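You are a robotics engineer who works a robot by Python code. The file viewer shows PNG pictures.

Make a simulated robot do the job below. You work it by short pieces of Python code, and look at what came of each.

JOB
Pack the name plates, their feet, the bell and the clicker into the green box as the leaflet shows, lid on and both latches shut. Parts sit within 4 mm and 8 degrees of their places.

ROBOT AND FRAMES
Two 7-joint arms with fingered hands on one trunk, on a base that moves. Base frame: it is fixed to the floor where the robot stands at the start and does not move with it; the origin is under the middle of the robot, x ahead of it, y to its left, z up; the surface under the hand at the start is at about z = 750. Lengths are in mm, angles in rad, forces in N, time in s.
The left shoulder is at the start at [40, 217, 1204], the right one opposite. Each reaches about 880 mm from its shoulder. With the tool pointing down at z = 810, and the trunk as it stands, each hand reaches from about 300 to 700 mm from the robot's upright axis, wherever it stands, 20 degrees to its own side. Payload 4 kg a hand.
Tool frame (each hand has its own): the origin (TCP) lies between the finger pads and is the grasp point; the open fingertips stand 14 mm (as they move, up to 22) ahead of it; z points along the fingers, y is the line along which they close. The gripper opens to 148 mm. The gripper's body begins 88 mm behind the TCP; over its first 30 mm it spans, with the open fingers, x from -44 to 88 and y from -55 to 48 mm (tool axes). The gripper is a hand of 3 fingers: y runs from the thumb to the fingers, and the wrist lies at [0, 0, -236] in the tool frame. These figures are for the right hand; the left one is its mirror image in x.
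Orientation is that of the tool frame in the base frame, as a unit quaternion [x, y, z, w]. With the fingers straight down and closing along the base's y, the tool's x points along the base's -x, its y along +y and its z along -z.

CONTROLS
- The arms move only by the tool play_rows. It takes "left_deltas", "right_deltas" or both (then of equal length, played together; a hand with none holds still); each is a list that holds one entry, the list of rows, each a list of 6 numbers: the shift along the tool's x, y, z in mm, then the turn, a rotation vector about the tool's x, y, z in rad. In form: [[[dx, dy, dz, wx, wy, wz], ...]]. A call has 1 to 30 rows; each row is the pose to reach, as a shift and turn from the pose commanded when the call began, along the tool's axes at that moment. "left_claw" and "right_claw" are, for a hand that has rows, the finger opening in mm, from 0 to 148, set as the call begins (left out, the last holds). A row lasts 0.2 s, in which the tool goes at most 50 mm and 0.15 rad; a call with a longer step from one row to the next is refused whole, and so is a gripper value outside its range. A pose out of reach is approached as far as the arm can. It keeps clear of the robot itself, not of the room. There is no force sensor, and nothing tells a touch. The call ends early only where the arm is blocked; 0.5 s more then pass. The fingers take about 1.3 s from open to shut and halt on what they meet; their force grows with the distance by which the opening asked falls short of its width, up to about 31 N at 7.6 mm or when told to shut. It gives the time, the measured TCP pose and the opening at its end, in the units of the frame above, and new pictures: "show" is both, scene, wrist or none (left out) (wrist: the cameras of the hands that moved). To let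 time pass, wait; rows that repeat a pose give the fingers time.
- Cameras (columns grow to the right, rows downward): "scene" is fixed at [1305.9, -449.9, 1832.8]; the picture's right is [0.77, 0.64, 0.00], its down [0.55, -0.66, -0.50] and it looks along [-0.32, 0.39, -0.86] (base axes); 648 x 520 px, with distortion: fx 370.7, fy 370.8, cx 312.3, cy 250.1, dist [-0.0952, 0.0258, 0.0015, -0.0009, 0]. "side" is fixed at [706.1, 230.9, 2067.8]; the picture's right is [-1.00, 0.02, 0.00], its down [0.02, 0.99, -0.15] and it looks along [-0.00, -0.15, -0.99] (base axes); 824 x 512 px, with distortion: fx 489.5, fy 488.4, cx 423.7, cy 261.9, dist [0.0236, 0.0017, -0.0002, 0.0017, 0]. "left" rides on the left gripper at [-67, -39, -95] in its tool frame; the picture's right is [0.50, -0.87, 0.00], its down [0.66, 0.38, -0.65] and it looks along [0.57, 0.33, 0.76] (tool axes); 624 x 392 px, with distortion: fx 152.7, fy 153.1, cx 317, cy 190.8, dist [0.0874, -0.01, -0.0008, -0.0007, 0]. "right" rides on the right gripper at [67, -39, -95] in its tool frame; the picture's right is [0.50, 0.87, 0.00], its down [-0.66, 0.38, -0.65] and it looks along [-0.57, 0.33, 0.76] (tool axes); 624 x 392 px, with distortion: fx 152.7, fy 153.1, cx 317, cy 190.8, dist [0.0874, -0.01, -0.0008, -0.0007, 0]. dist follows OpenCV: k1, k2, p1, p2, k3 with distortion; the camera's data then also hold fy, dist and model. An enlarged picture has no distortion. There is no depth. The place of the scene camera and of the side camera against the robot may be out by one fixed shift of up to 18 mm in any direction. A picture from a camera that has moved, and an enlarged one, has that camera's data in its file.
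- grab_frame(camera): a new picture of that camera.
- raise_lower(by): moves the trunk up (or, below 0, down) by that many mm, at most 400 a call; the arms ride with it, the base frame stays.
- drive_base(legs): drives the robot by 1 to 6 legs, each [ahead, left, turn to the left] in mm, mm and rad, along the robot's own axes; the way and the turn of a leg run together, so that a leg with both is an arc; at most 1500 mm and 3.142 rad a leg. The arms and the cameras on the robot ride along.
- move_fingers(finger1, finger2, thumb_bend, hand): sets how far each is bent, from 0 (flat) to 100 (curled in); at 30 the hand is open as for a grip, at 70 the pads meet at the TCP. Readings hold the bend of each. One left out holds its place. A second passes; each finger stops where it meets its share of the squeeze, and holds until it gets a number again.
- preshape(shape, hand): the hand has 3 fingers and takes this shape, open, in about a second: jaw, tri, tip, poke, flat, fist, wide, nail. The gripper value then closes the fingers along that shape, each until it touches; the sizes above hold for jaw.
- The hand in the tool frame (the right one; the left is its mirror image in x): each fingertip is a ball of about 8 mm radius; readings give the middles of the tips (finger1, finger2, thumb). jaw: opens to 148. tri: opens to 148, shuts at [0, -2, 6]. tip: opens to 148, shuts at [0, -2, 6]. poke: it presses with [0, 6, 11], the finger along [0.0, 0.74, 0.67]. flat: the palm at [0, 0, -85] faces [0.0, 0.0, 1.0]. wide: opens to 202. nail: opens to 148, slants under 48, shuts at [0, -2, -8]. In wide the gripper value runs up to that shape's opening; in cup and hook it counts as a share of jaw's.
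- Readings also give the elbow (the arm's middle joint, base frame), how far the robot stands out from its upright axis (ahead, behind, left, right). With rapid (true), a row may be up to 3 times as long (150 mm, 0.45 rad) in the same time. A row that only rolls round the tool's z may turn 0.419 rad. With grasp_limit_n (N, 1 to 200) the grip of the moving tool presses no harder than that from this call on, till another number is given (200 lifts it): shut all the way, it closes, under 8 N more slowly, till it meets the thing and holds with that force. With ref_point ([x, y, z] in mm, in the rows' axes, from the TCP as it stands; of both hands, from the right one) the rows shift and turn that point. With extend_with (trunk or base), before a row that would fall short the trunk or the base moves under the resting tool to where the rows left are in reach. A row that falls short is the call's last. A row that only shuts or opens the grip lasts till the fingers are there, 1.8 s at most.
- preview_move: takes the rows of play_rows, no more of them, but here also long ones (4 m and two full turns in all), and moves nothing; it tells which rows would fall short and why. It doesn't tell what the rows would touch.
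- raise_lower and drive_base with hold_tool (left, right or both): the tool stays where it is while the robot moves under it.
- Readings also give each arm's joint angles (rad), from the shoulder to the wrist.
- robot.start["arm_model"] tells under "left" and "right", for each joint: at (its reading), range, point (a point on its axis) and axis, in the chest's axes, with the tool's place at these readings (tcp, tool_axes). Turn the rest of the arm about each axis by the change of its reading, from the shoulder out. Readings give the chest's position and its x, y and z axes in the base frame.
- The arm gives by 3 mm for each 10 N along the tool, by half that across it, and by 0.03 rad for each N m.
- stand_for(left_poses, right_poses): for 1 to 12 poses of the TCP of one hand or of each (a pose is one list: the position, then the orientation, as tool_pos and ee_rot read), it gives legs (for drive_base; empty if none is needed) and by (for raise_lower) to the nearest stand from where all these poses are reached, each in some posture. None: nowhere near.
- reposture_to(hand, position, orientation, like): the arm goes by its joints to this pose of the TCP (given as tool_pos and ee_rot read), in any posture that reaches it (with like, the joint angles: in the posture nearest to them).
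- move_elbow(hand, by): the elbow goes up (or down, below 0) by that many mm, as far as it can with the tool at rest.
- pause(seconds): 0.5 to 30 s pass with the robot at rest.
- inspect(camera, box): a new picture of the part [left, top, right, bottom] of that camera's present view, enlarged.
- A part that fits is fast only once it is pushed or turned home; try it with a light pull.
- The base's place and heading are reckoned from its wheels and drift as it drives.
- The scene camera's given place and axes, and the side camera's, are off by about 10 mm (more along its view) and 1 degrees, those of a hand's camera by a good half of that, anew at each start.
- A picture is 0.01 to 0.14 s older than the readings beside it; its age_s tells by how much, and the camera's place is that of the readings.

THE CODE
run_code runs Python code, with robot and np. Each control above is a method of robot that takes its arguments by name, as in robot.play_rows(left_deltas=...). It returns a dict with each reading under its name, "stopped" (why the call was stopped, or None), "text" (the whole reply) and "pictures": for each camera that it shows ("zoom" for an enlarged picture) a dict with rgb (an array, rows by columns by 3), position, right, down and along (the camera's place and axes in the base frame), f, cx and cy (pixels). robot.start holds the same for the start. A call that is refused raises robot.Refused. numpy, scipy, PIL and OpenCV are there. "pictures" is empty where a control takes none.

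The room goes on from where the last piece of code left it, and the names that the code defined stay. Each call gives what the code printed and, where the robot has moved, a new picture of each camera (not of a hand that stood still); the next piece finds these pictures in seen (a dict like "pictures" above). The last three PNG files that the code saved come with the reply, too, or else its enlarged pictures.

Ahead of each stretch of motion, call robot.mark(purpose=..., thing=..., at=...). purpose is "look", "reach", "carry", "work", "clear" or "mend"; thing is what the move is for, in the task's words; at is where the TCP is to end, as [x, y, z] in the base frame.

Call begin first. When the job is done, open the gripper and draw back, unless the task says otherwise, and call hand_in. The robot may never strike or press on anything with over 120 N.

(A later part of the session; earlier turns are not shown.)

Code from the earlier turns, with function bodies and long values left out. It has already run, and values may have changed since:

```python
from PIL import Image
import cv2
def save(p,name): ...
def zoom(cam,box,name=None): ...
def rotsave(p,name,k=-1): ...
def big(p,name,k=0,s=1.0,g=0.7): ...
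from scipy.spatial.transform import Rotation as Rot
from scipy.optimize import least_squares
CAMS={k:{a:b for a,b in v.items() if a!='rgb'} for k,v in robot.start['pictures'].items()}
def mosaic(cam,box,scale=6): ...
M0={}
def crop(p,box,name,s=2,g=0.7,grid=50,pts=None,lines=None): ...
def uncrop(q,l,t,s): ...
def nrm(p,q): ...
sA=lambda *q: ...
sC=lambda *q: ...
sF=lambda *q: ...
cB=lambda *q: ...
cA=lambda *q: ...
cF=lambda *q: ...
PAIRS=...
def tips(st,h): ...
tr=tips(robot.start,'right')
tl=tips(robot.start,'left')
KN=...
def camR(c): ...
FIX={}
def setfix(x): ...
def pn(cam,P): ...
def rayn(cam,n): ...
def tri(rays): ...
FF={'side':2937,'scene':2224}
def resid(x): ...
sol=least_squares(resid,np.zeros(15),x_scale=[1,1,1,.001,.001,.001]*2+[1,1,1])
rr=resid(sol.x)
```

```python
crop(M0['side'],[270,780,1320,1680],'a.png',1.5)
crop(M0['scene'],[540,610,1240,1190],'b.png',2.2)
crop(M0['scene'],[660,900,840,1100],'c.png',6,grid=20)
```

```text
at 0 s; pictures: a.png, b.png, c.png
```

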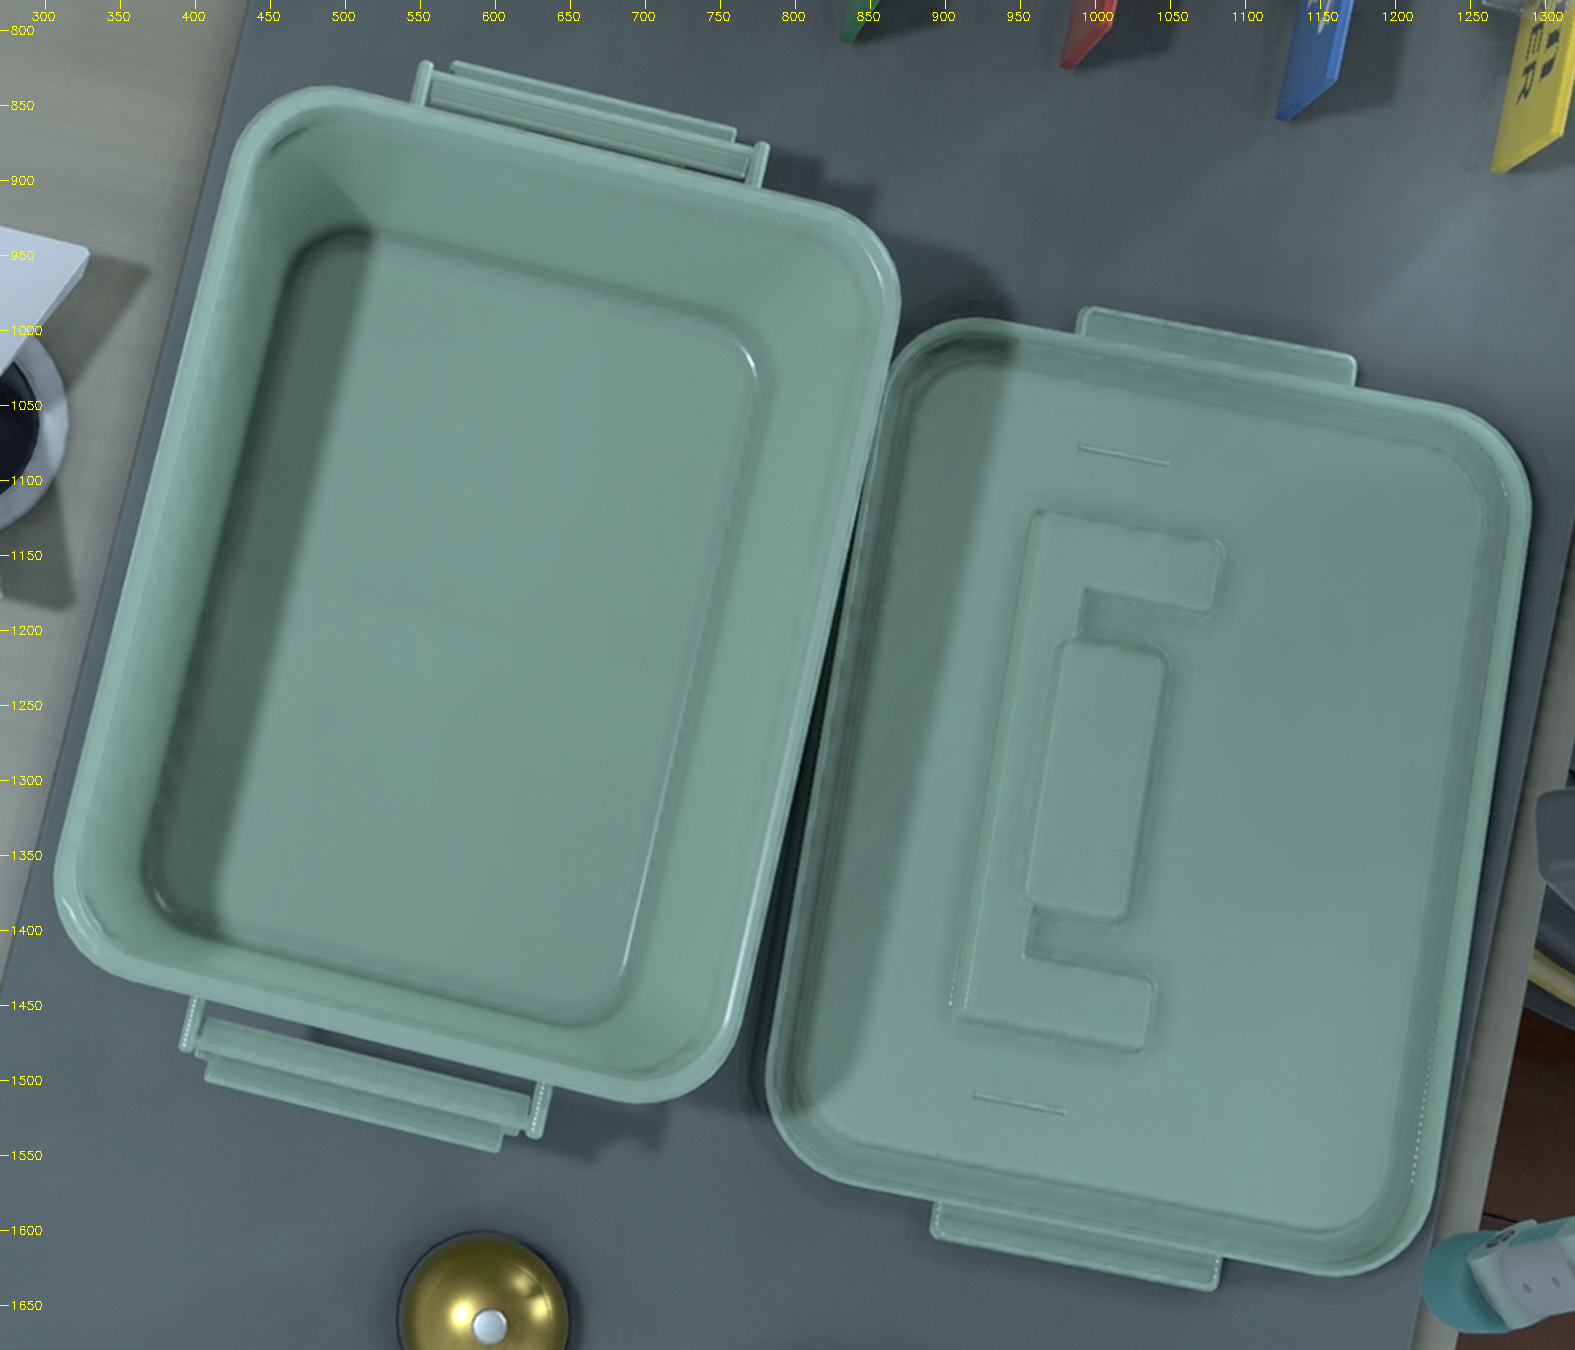

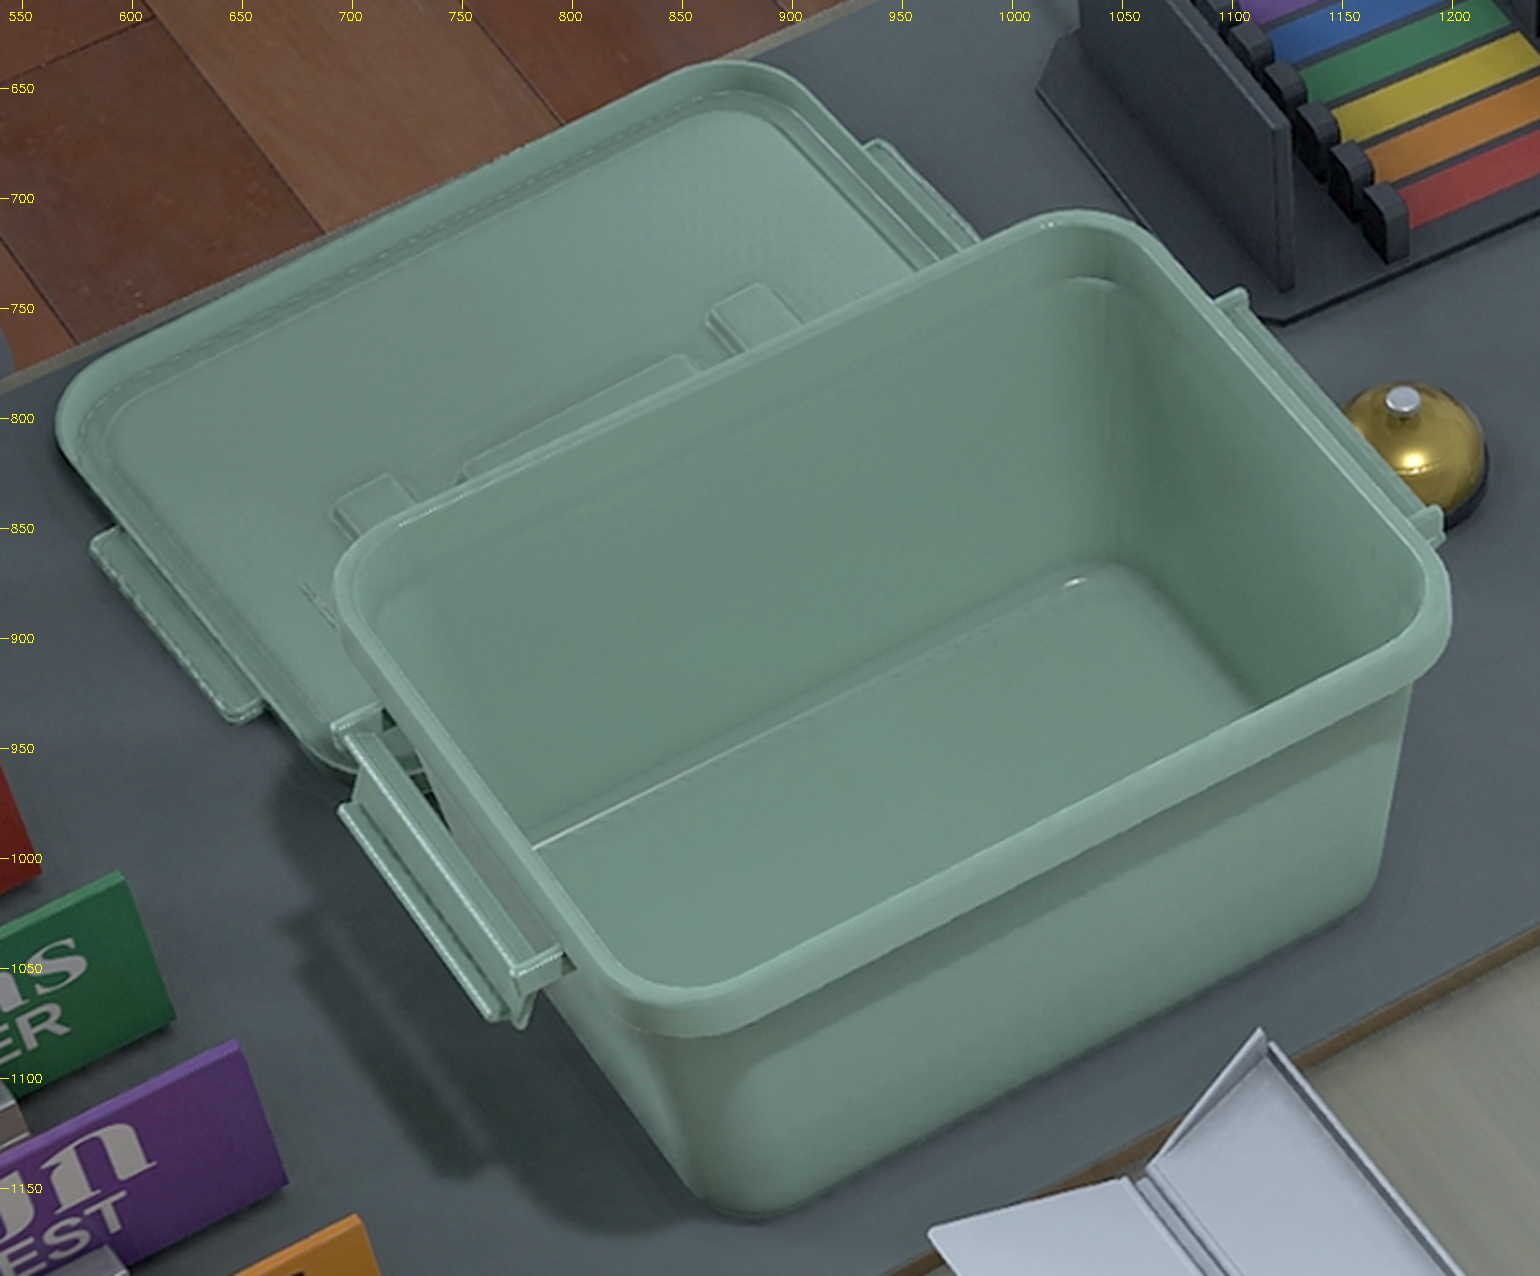

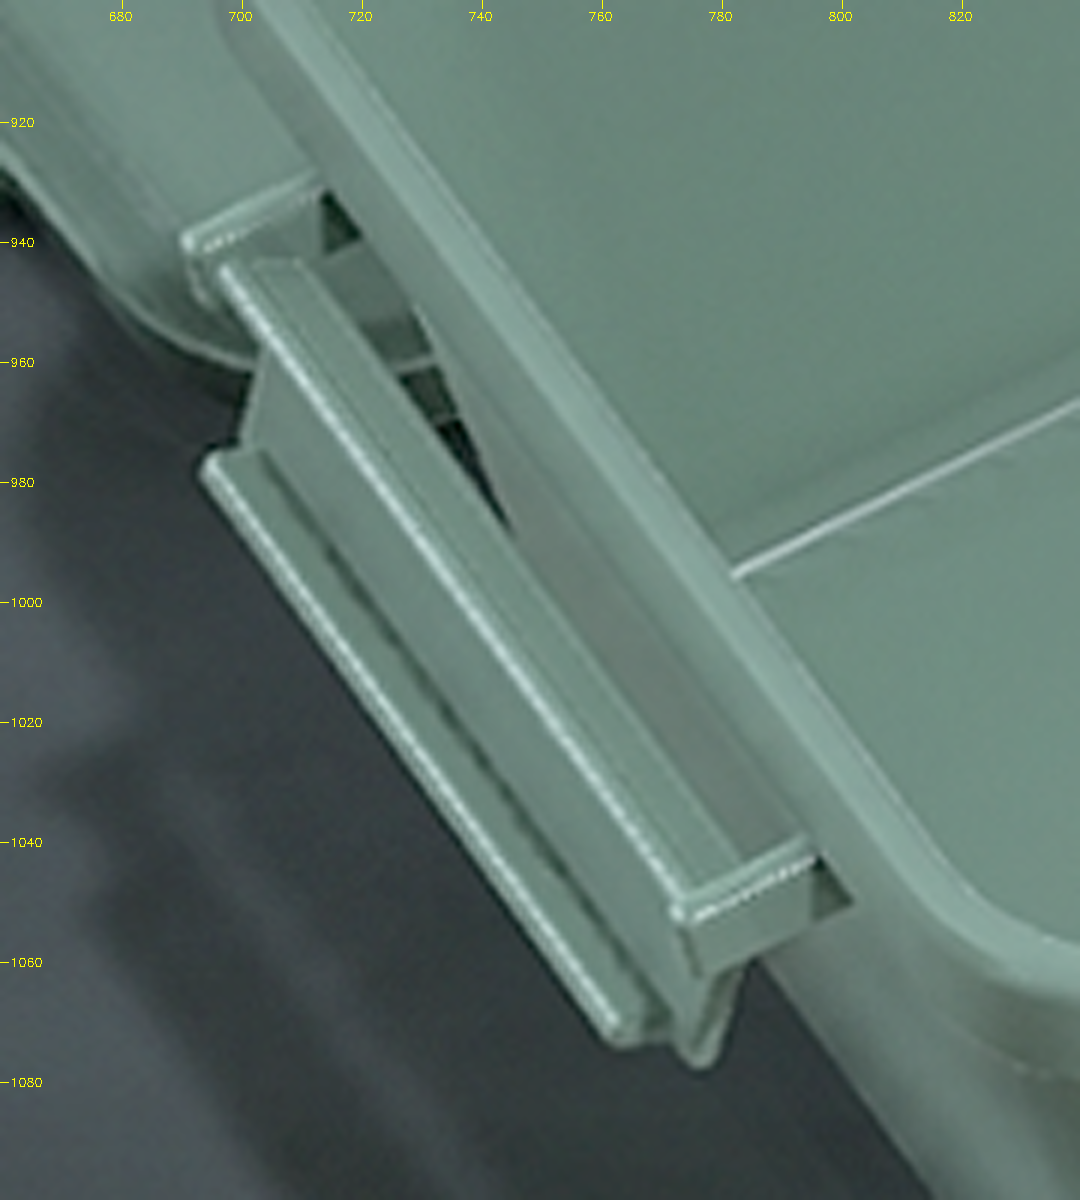

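```python
sB=lambda *q:nrm(M0['side'],uncrop(q,270,780,1.5)); cX=lambda *q:nrm(M0['scene'],uncrop(q,540,610,2.2)); cL=lambda *q:nrm(M0['scene'],uncrop(q,660,900,6))
def T2(a,b):
    p=tri([rayn('side',a),rayn('scene',b)]); return p,np.linalg.norm((pn('side',p)-a)*2937)
def atz(cam,n,z):
    C,d=rayn(cam,n); return C+d*(z-C[2])/d[2]
Q={'br+-':(sB(426,64),cX(513,973)),'br--':(sB(763,145),cX(334,728)),'br-+':(sB(535,1136),cX(1243,290)),'br++':(sB(185,1049),cX(1440,508)),
'lip+-':(sB(453,63),cX(490,1018)),'lip--':(sB(736,130),cX(340,810)),
'tab--':(sB(1355,358),cX(92,545)),'tab+-':(sB(1084,309),cX(230,716)),'tab-+':(sB(1216,1288),cX(882,142)),
'U1':(sB(1224,541),cX(332,510)),'U2':(sB(1213,612),cX(388,474)),'U3':(sB(1156,977),cX(707,318)),'U4':(sB(1144,1052),cX(760,283)),'blk--':(sB(1168,655),cX(462,468)),'blk-+':(sB(1126,924),cX(685,354))}
QQ={}
for k,(a,b) in Q.items():
    p,e=T2(a,b); QQ[k]=p; print(k,p,round(e,1))
def ortho(p,z,center,ang,size,res=0.25):
    # picture from above: up = direction ang (base x turned by ang), left = its y
    H,W=int(size[0]/res),int(size[1]/res)
    u=(H/2-np.arange(H)-.5)*res; v=(W/2-np.arange(W)-.5)*res
    U,V=np.meshgrid(u,v,indexing='ij'); c,s=np.cos(ang),np.sin(ang)
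    P=np.stack([center[0]+c*U-s*V,center[1]+s*U+c*V,np.full_like(U,z)],-1)
    q=proj(p,P).astype(np.float32)
    return cv2.remap(np.asarray(p['rgb']).astype(np.uint8),q[...,0],q[...,1],cv2.INTER_CUBIC)
def proj(p,P):
    n=pn(p['cam'],P); return n*p['f']+np.array([p['cx'],p['cy']])
def showo(p,z,center,ang,size,name=None,res=0.25,g=0.7,step=10,lines=None):
    a=ortho(p,z,center,ang,size,res); a=np.ascontiguousarray(np.clip(255*(a/255.)**g*1.15,0,255).astype(np.uint8)); H,W=a.shape[:2]
    for v in np.arange(-(size[1]//2//step)*step,size[1]/2,step):
        X=int(round(W/2-v/res-.5)); cv2.line(a,(X,0),(X,8),(255,255,0),1); cv2.line(a,(X,H-8),(X,H),(255,255,0),1)
        if v%(2*step)==0: cv2.putText(a,str(int(v)),(X-10,20),0,0.4,(255,255,0),1)
    for u in np.arange(-(size[0]//2//step)*step,size[0]/2,step):
        Y=int(round(H/2-u/res-.5)); cv2.line(a,(0,Y),(8,Y),(255,255,0),1); cv2.line(a,(W-8,Y),(W,Y),(255,255,0),1)
        if u%(2*step)==0: cv2.putText(a,str(int(u)),(10,Y+4),0,0.4,(255,255,0),1)
    if lines:
        for L in lines:
            pts=np.array([[(W/2-v/res-.5)*16,(H/2-u/res-.5)*16] for u,v in L]).round().astype(np.int32)
            cv2.polylines(a,[pts],False,(255,50,50),1,cv2.LINE_AA,4)
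    if name: Image.fromarray(a).save(name)
    return a
bc=np.mean([QQ[k] for k in ('br+-','br--','br-+','br++')],0); d=(QQ['br++']+QQ['br-+']-QQ['br+-']-QQ['br--']); ba=np.arctan2(-d[0],d[1])
print(bc,np.degrees(ba),np.linalg.norm(d)/2)
showo(M0['side'],870,bc,ba,(220,320),'a.png')
showo(M0['scene'],870,bc,ba,(220,320),'b.png')
showo(M0['side'],763,bc,ba,(220,320),'c.png')
```

```text
br+- [652.7 -26.2 869.3] 0.9
br-- [560.7  -2.2 868.8] 0.5
br-+ [630.  264.3 869.7] 0.2
br++ [722.4 240.2 870. ] 0.4
lip+- [644.2 -30.8 848.4] 0.7
lip-- [565.7 -10.4 848.2] 0.0
tab-- [374.7  45.  765.8] 0.7
tab+- [454.   28.7 766.1] 1.1
tab-+ [429.1 313.7 765.3] 0.9
U1 [416.8  99.3 766.7] 1.7
U2 [420.6 119.5 768.1] 0.7
U3 [442.6 225.6 766. ] 1.6
U4 [446.4 246.1 767.6] 1.4
blk-- [436.  133.1 770.8] 2.5
blk-+ [450.6 209.9 768.3] 0.2
[641.4 119.  869.4] -14.610021273337278 275.39488455434906
at 0 s; pictures: a.png, b.png, c.png
```

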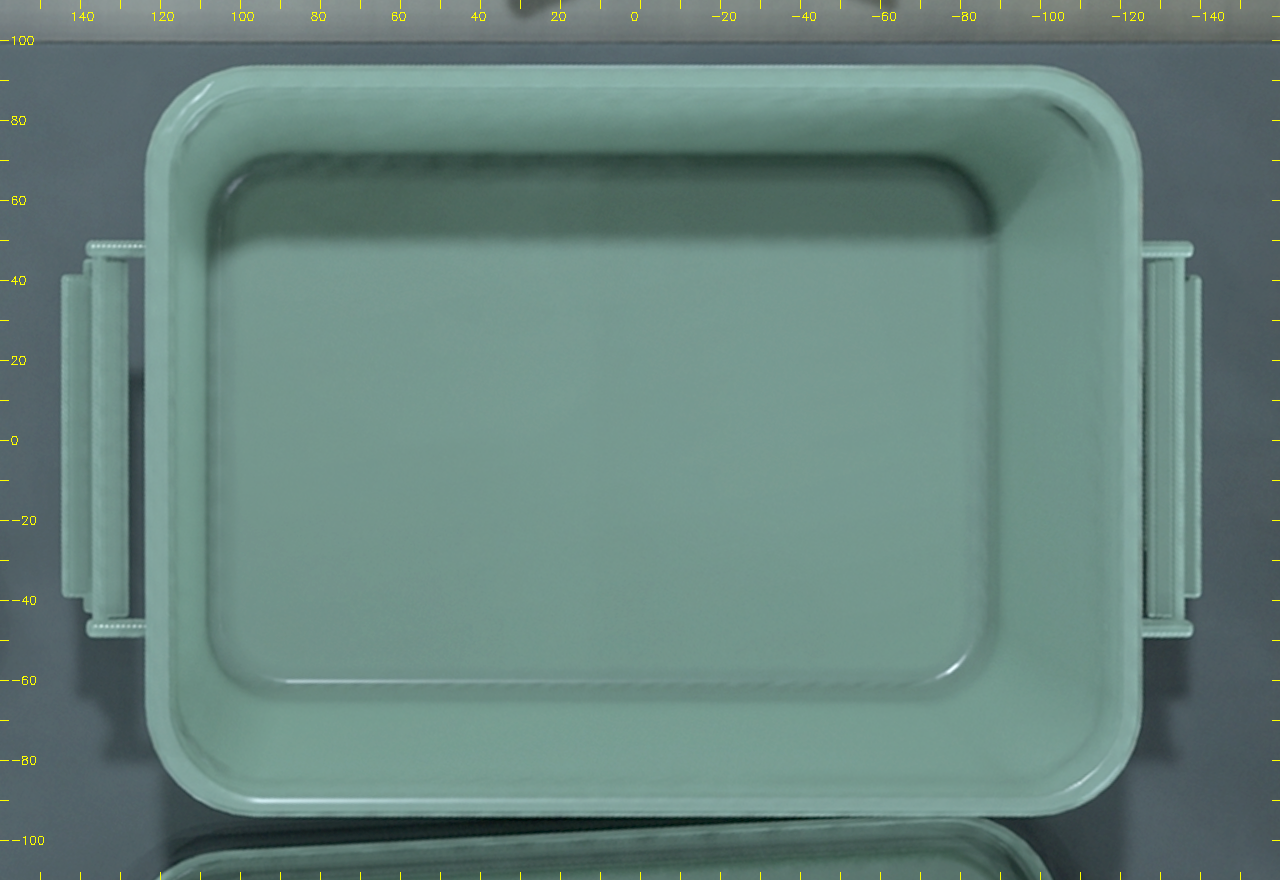

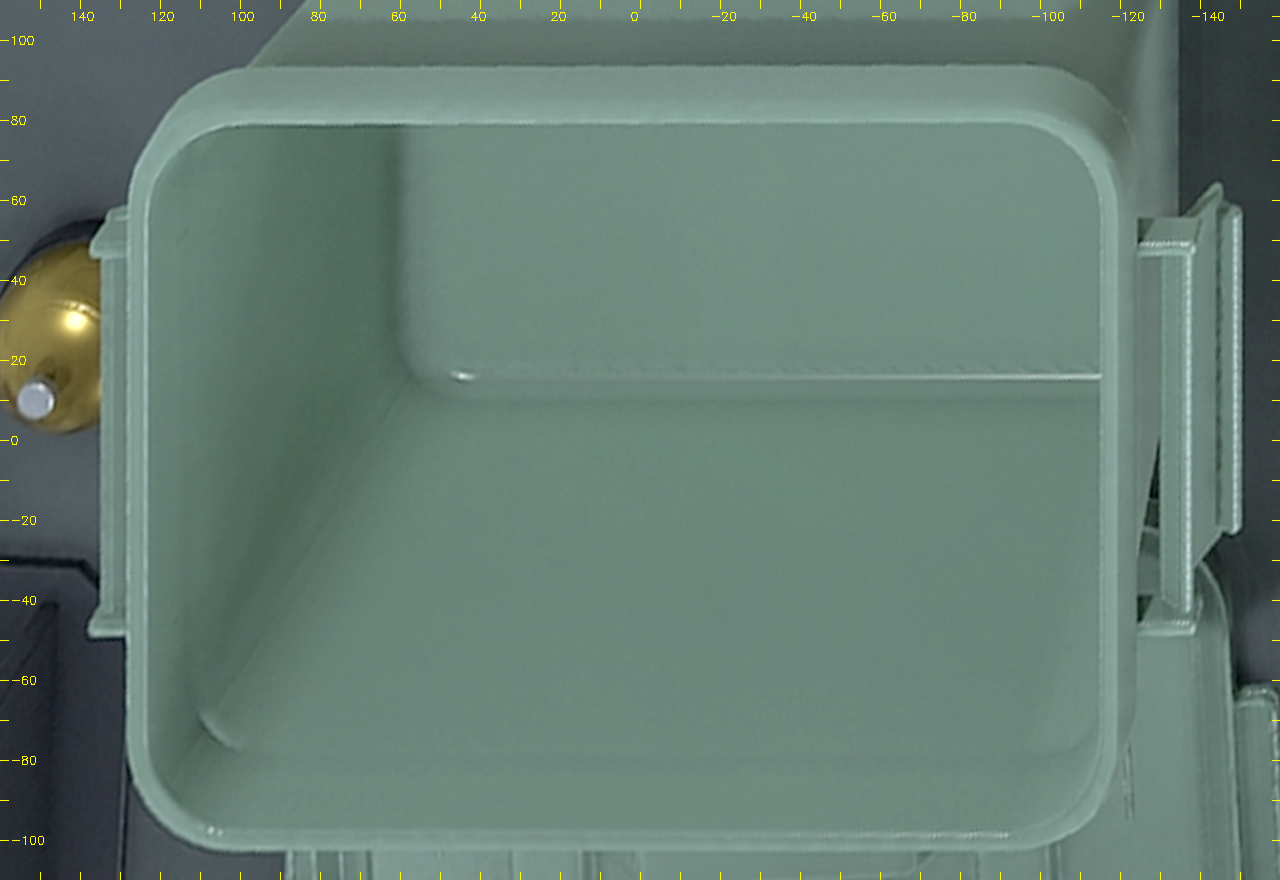

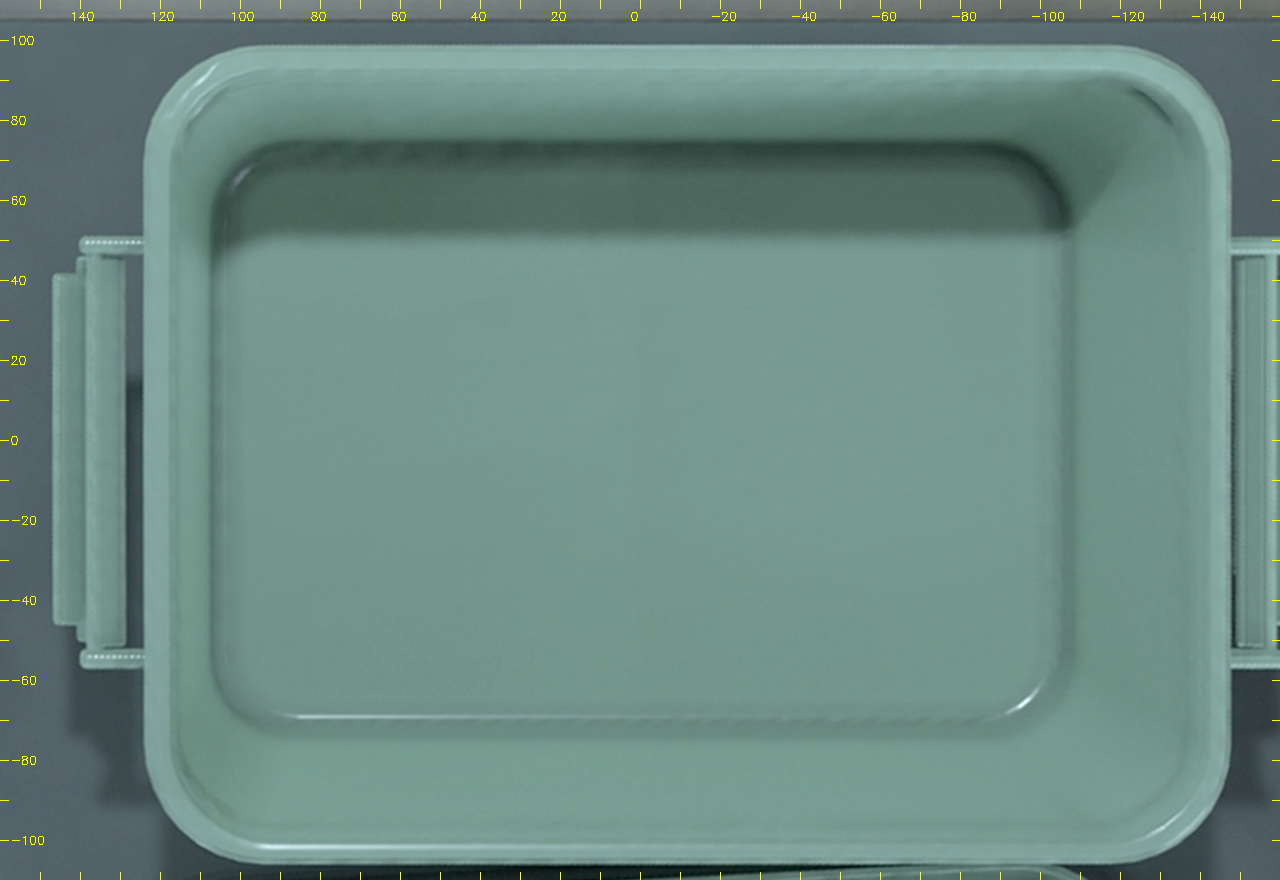

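```python
P=resid.P
def frame4(a,b,c,d):  # +-,--,-+,++
    cen=(a+b+c+d)/4; v=(c+d-a-b); return cen,np.arctan2(-v[0],v[1]),np.linalg.norm(v)/2,np.linalg.norm(a+d-b-c)/2
rc,ra,l,w=frame4(P['W+-'],P['W--'],P['W-+'],P['W++']); print('rack',rc,np.degrees(ra),l,w)
tc,ta,l,w=frame4(P['T+-'],P['T--'],P['T-+'],P['T++']); print('tray',tc,np.degrees(ta),l,w)
lp=[atz('side',sB(*q),766) for q in [(1084,309),(1355,358),(1216,1288),(932,1236)]]
lc,la,l,w=frame4(*lp); print('lid',lc,np.degrees(la),l,w)
A=np.vstack([showo(M0['side'],764,rc,ra,(160,230),res=.2,g=.5),showo(M0['scene'],764,rc,ra,(160,230),res=.2,g=.5)]); Image.fromarray(A).save('a.png')
A=np.vstack([showo(M0['side'],770,tc,ta,(170,240),res=.2),showo(M0['scene'],770,tc,ta,(170,240),res=.2)]); Image.fromarray(A).save('b.png')
A=np.vstack([showo(M0['side'],768,lc,la,(210,300),res=.25,g=1),showo(M0['scene'],768,lc,la,(210,300),res=.25,g=1)]); Image.fromarray(A).save('c.png')
```

```text
rack [529.7 444.7 828.9] -17.35177703923487 159.94984368245937 121.76536767918954
tray [737.8 465.5 770.3] -12.910459460592442 197.38845370347127 139.27246392715992
lid [441.9 171.2 766. ] -11.567000436411577 274.1571286044359 81.86000212760942
at 0 s; pictures: a.png, b.png, c.png
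```

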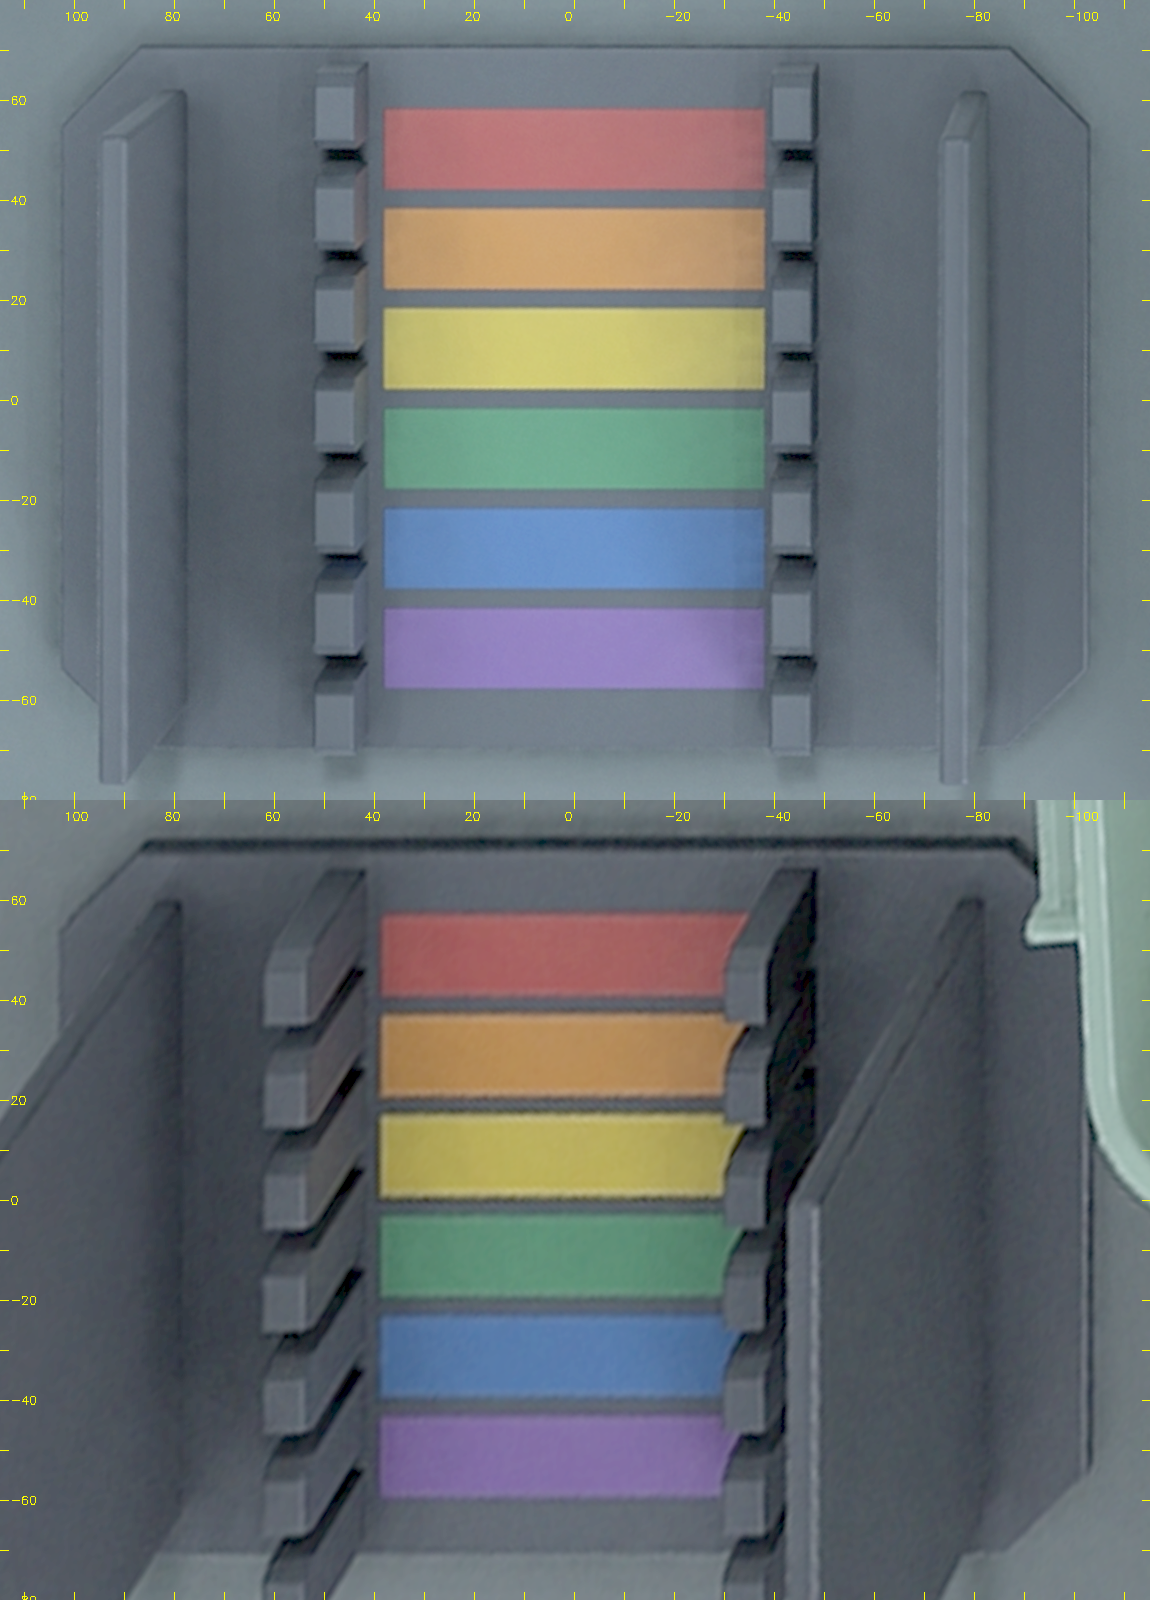

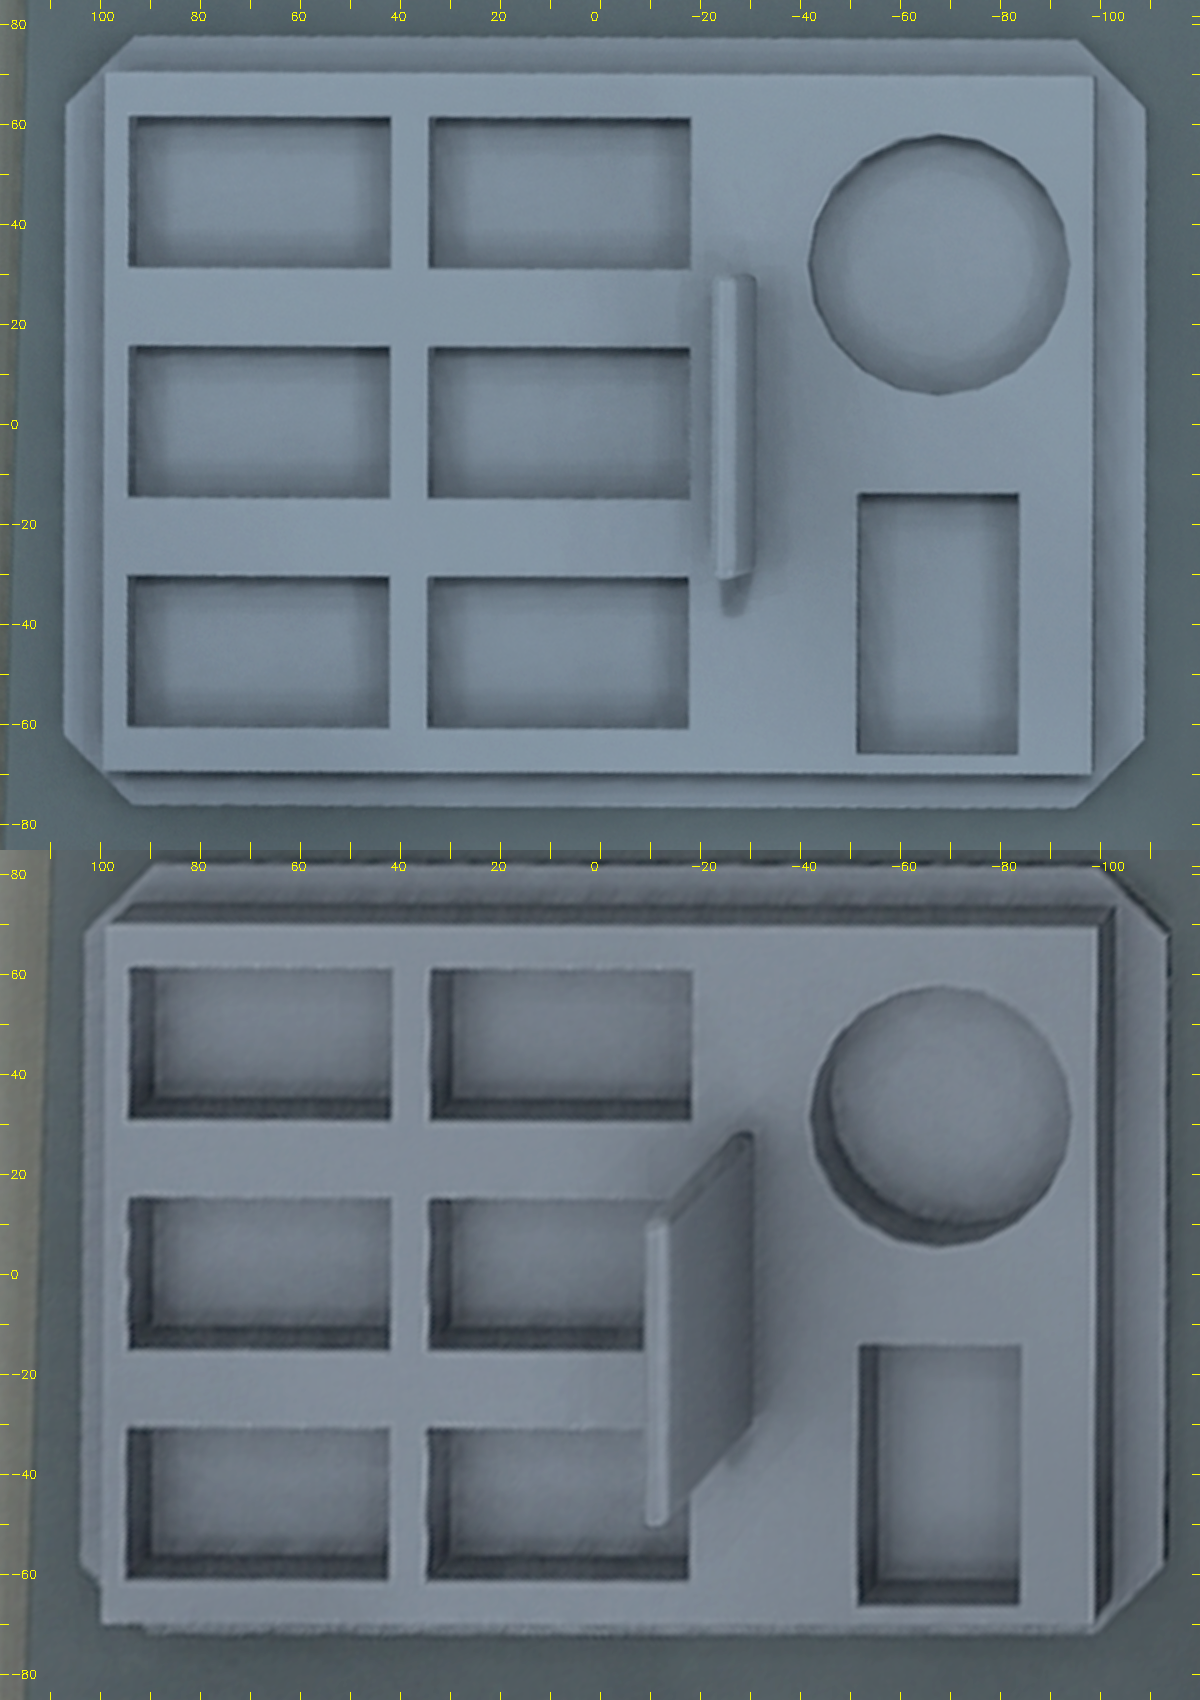

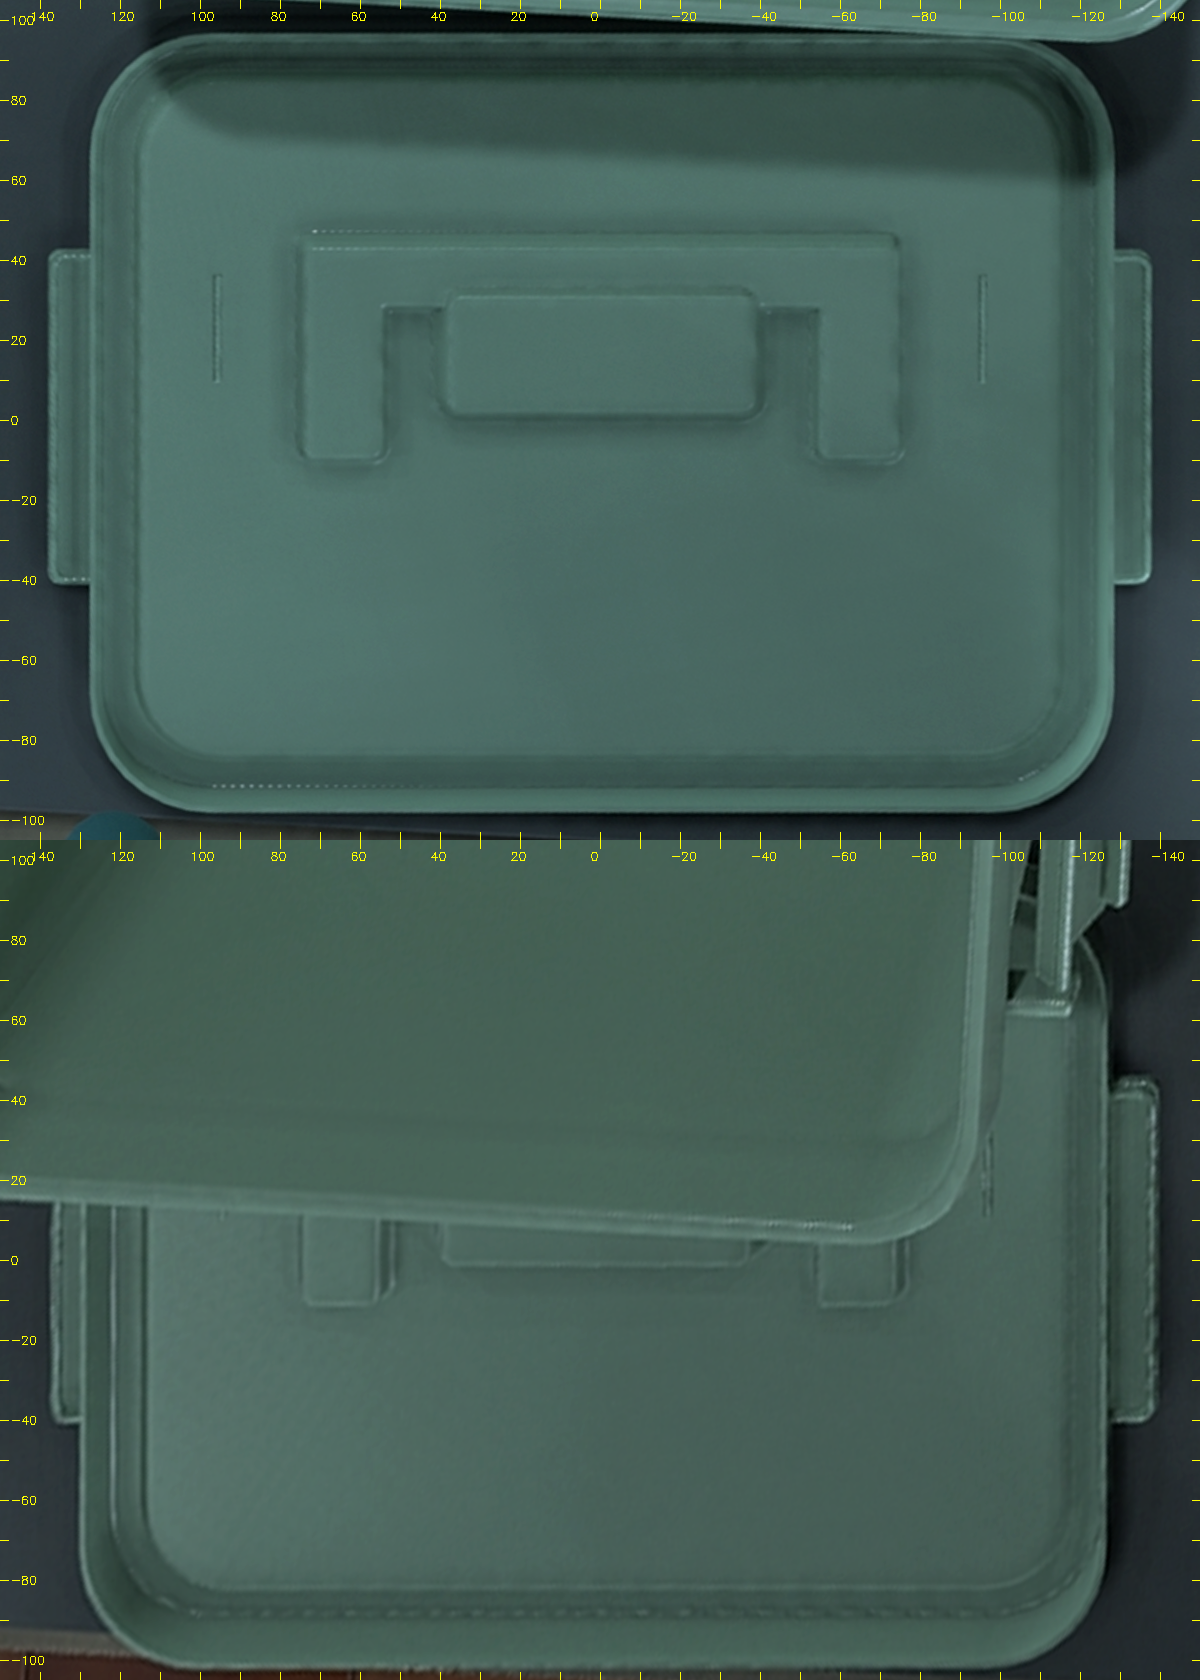

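```python
p=zoom('right',[210,0,450,260]); big(p,'a.png',0,2); ZR0=p
p=zoom('left',[100,0,480,240]); big(p,'b.png',0,2); ZL0=p
p=zoom('side',[520,60,824,512]); big(p,'c.png',0,2); ZS0=p
print({a:b for a,b in ZR0.items() if a!='rgb'},{a:b for a,b in ZL0.items() if a!='rgb'},{a:b for a,b in ZS0.items() if a!='rgb'})
```

```text
{'position': array([ 372.3, -141.4, 1142.4]), 'right': array([-0.5,  0.9,  0. ]), 'down': array([0.7, 0.4, 0.7]), 'along': array([ 0.6,  0.3, -0.8]), 'f': 245.9, 'cx': 293.2, 'cy': 278.9, 'age_s': 0.022} {'position': array([ 448.1,  205.9, 1215. ]), 'right': array([-0.5, -0.9,  0. ]), 'down': array([-0.7,  0.4,  0.7]), 'along': array([-0.6,  0.3, -0.8]), 'f': 267.7, 'cx': 349.1, 'cy': 303.1, 'age_s': 0.043} {'position': array([ 706.1,  230.9, 2067.8]), 'right': array([-1.,  0.,  0.]), 'down': array([ 0. ,  1. , -0.1]), 'along': array([-0. , -0.1, -1. ]), 'f': 555.8, 'cx': 345.9, 'cy': 228.3, 'age_s': 0.055}
at 0 s; pictures: a.png, b.png, c.png
```

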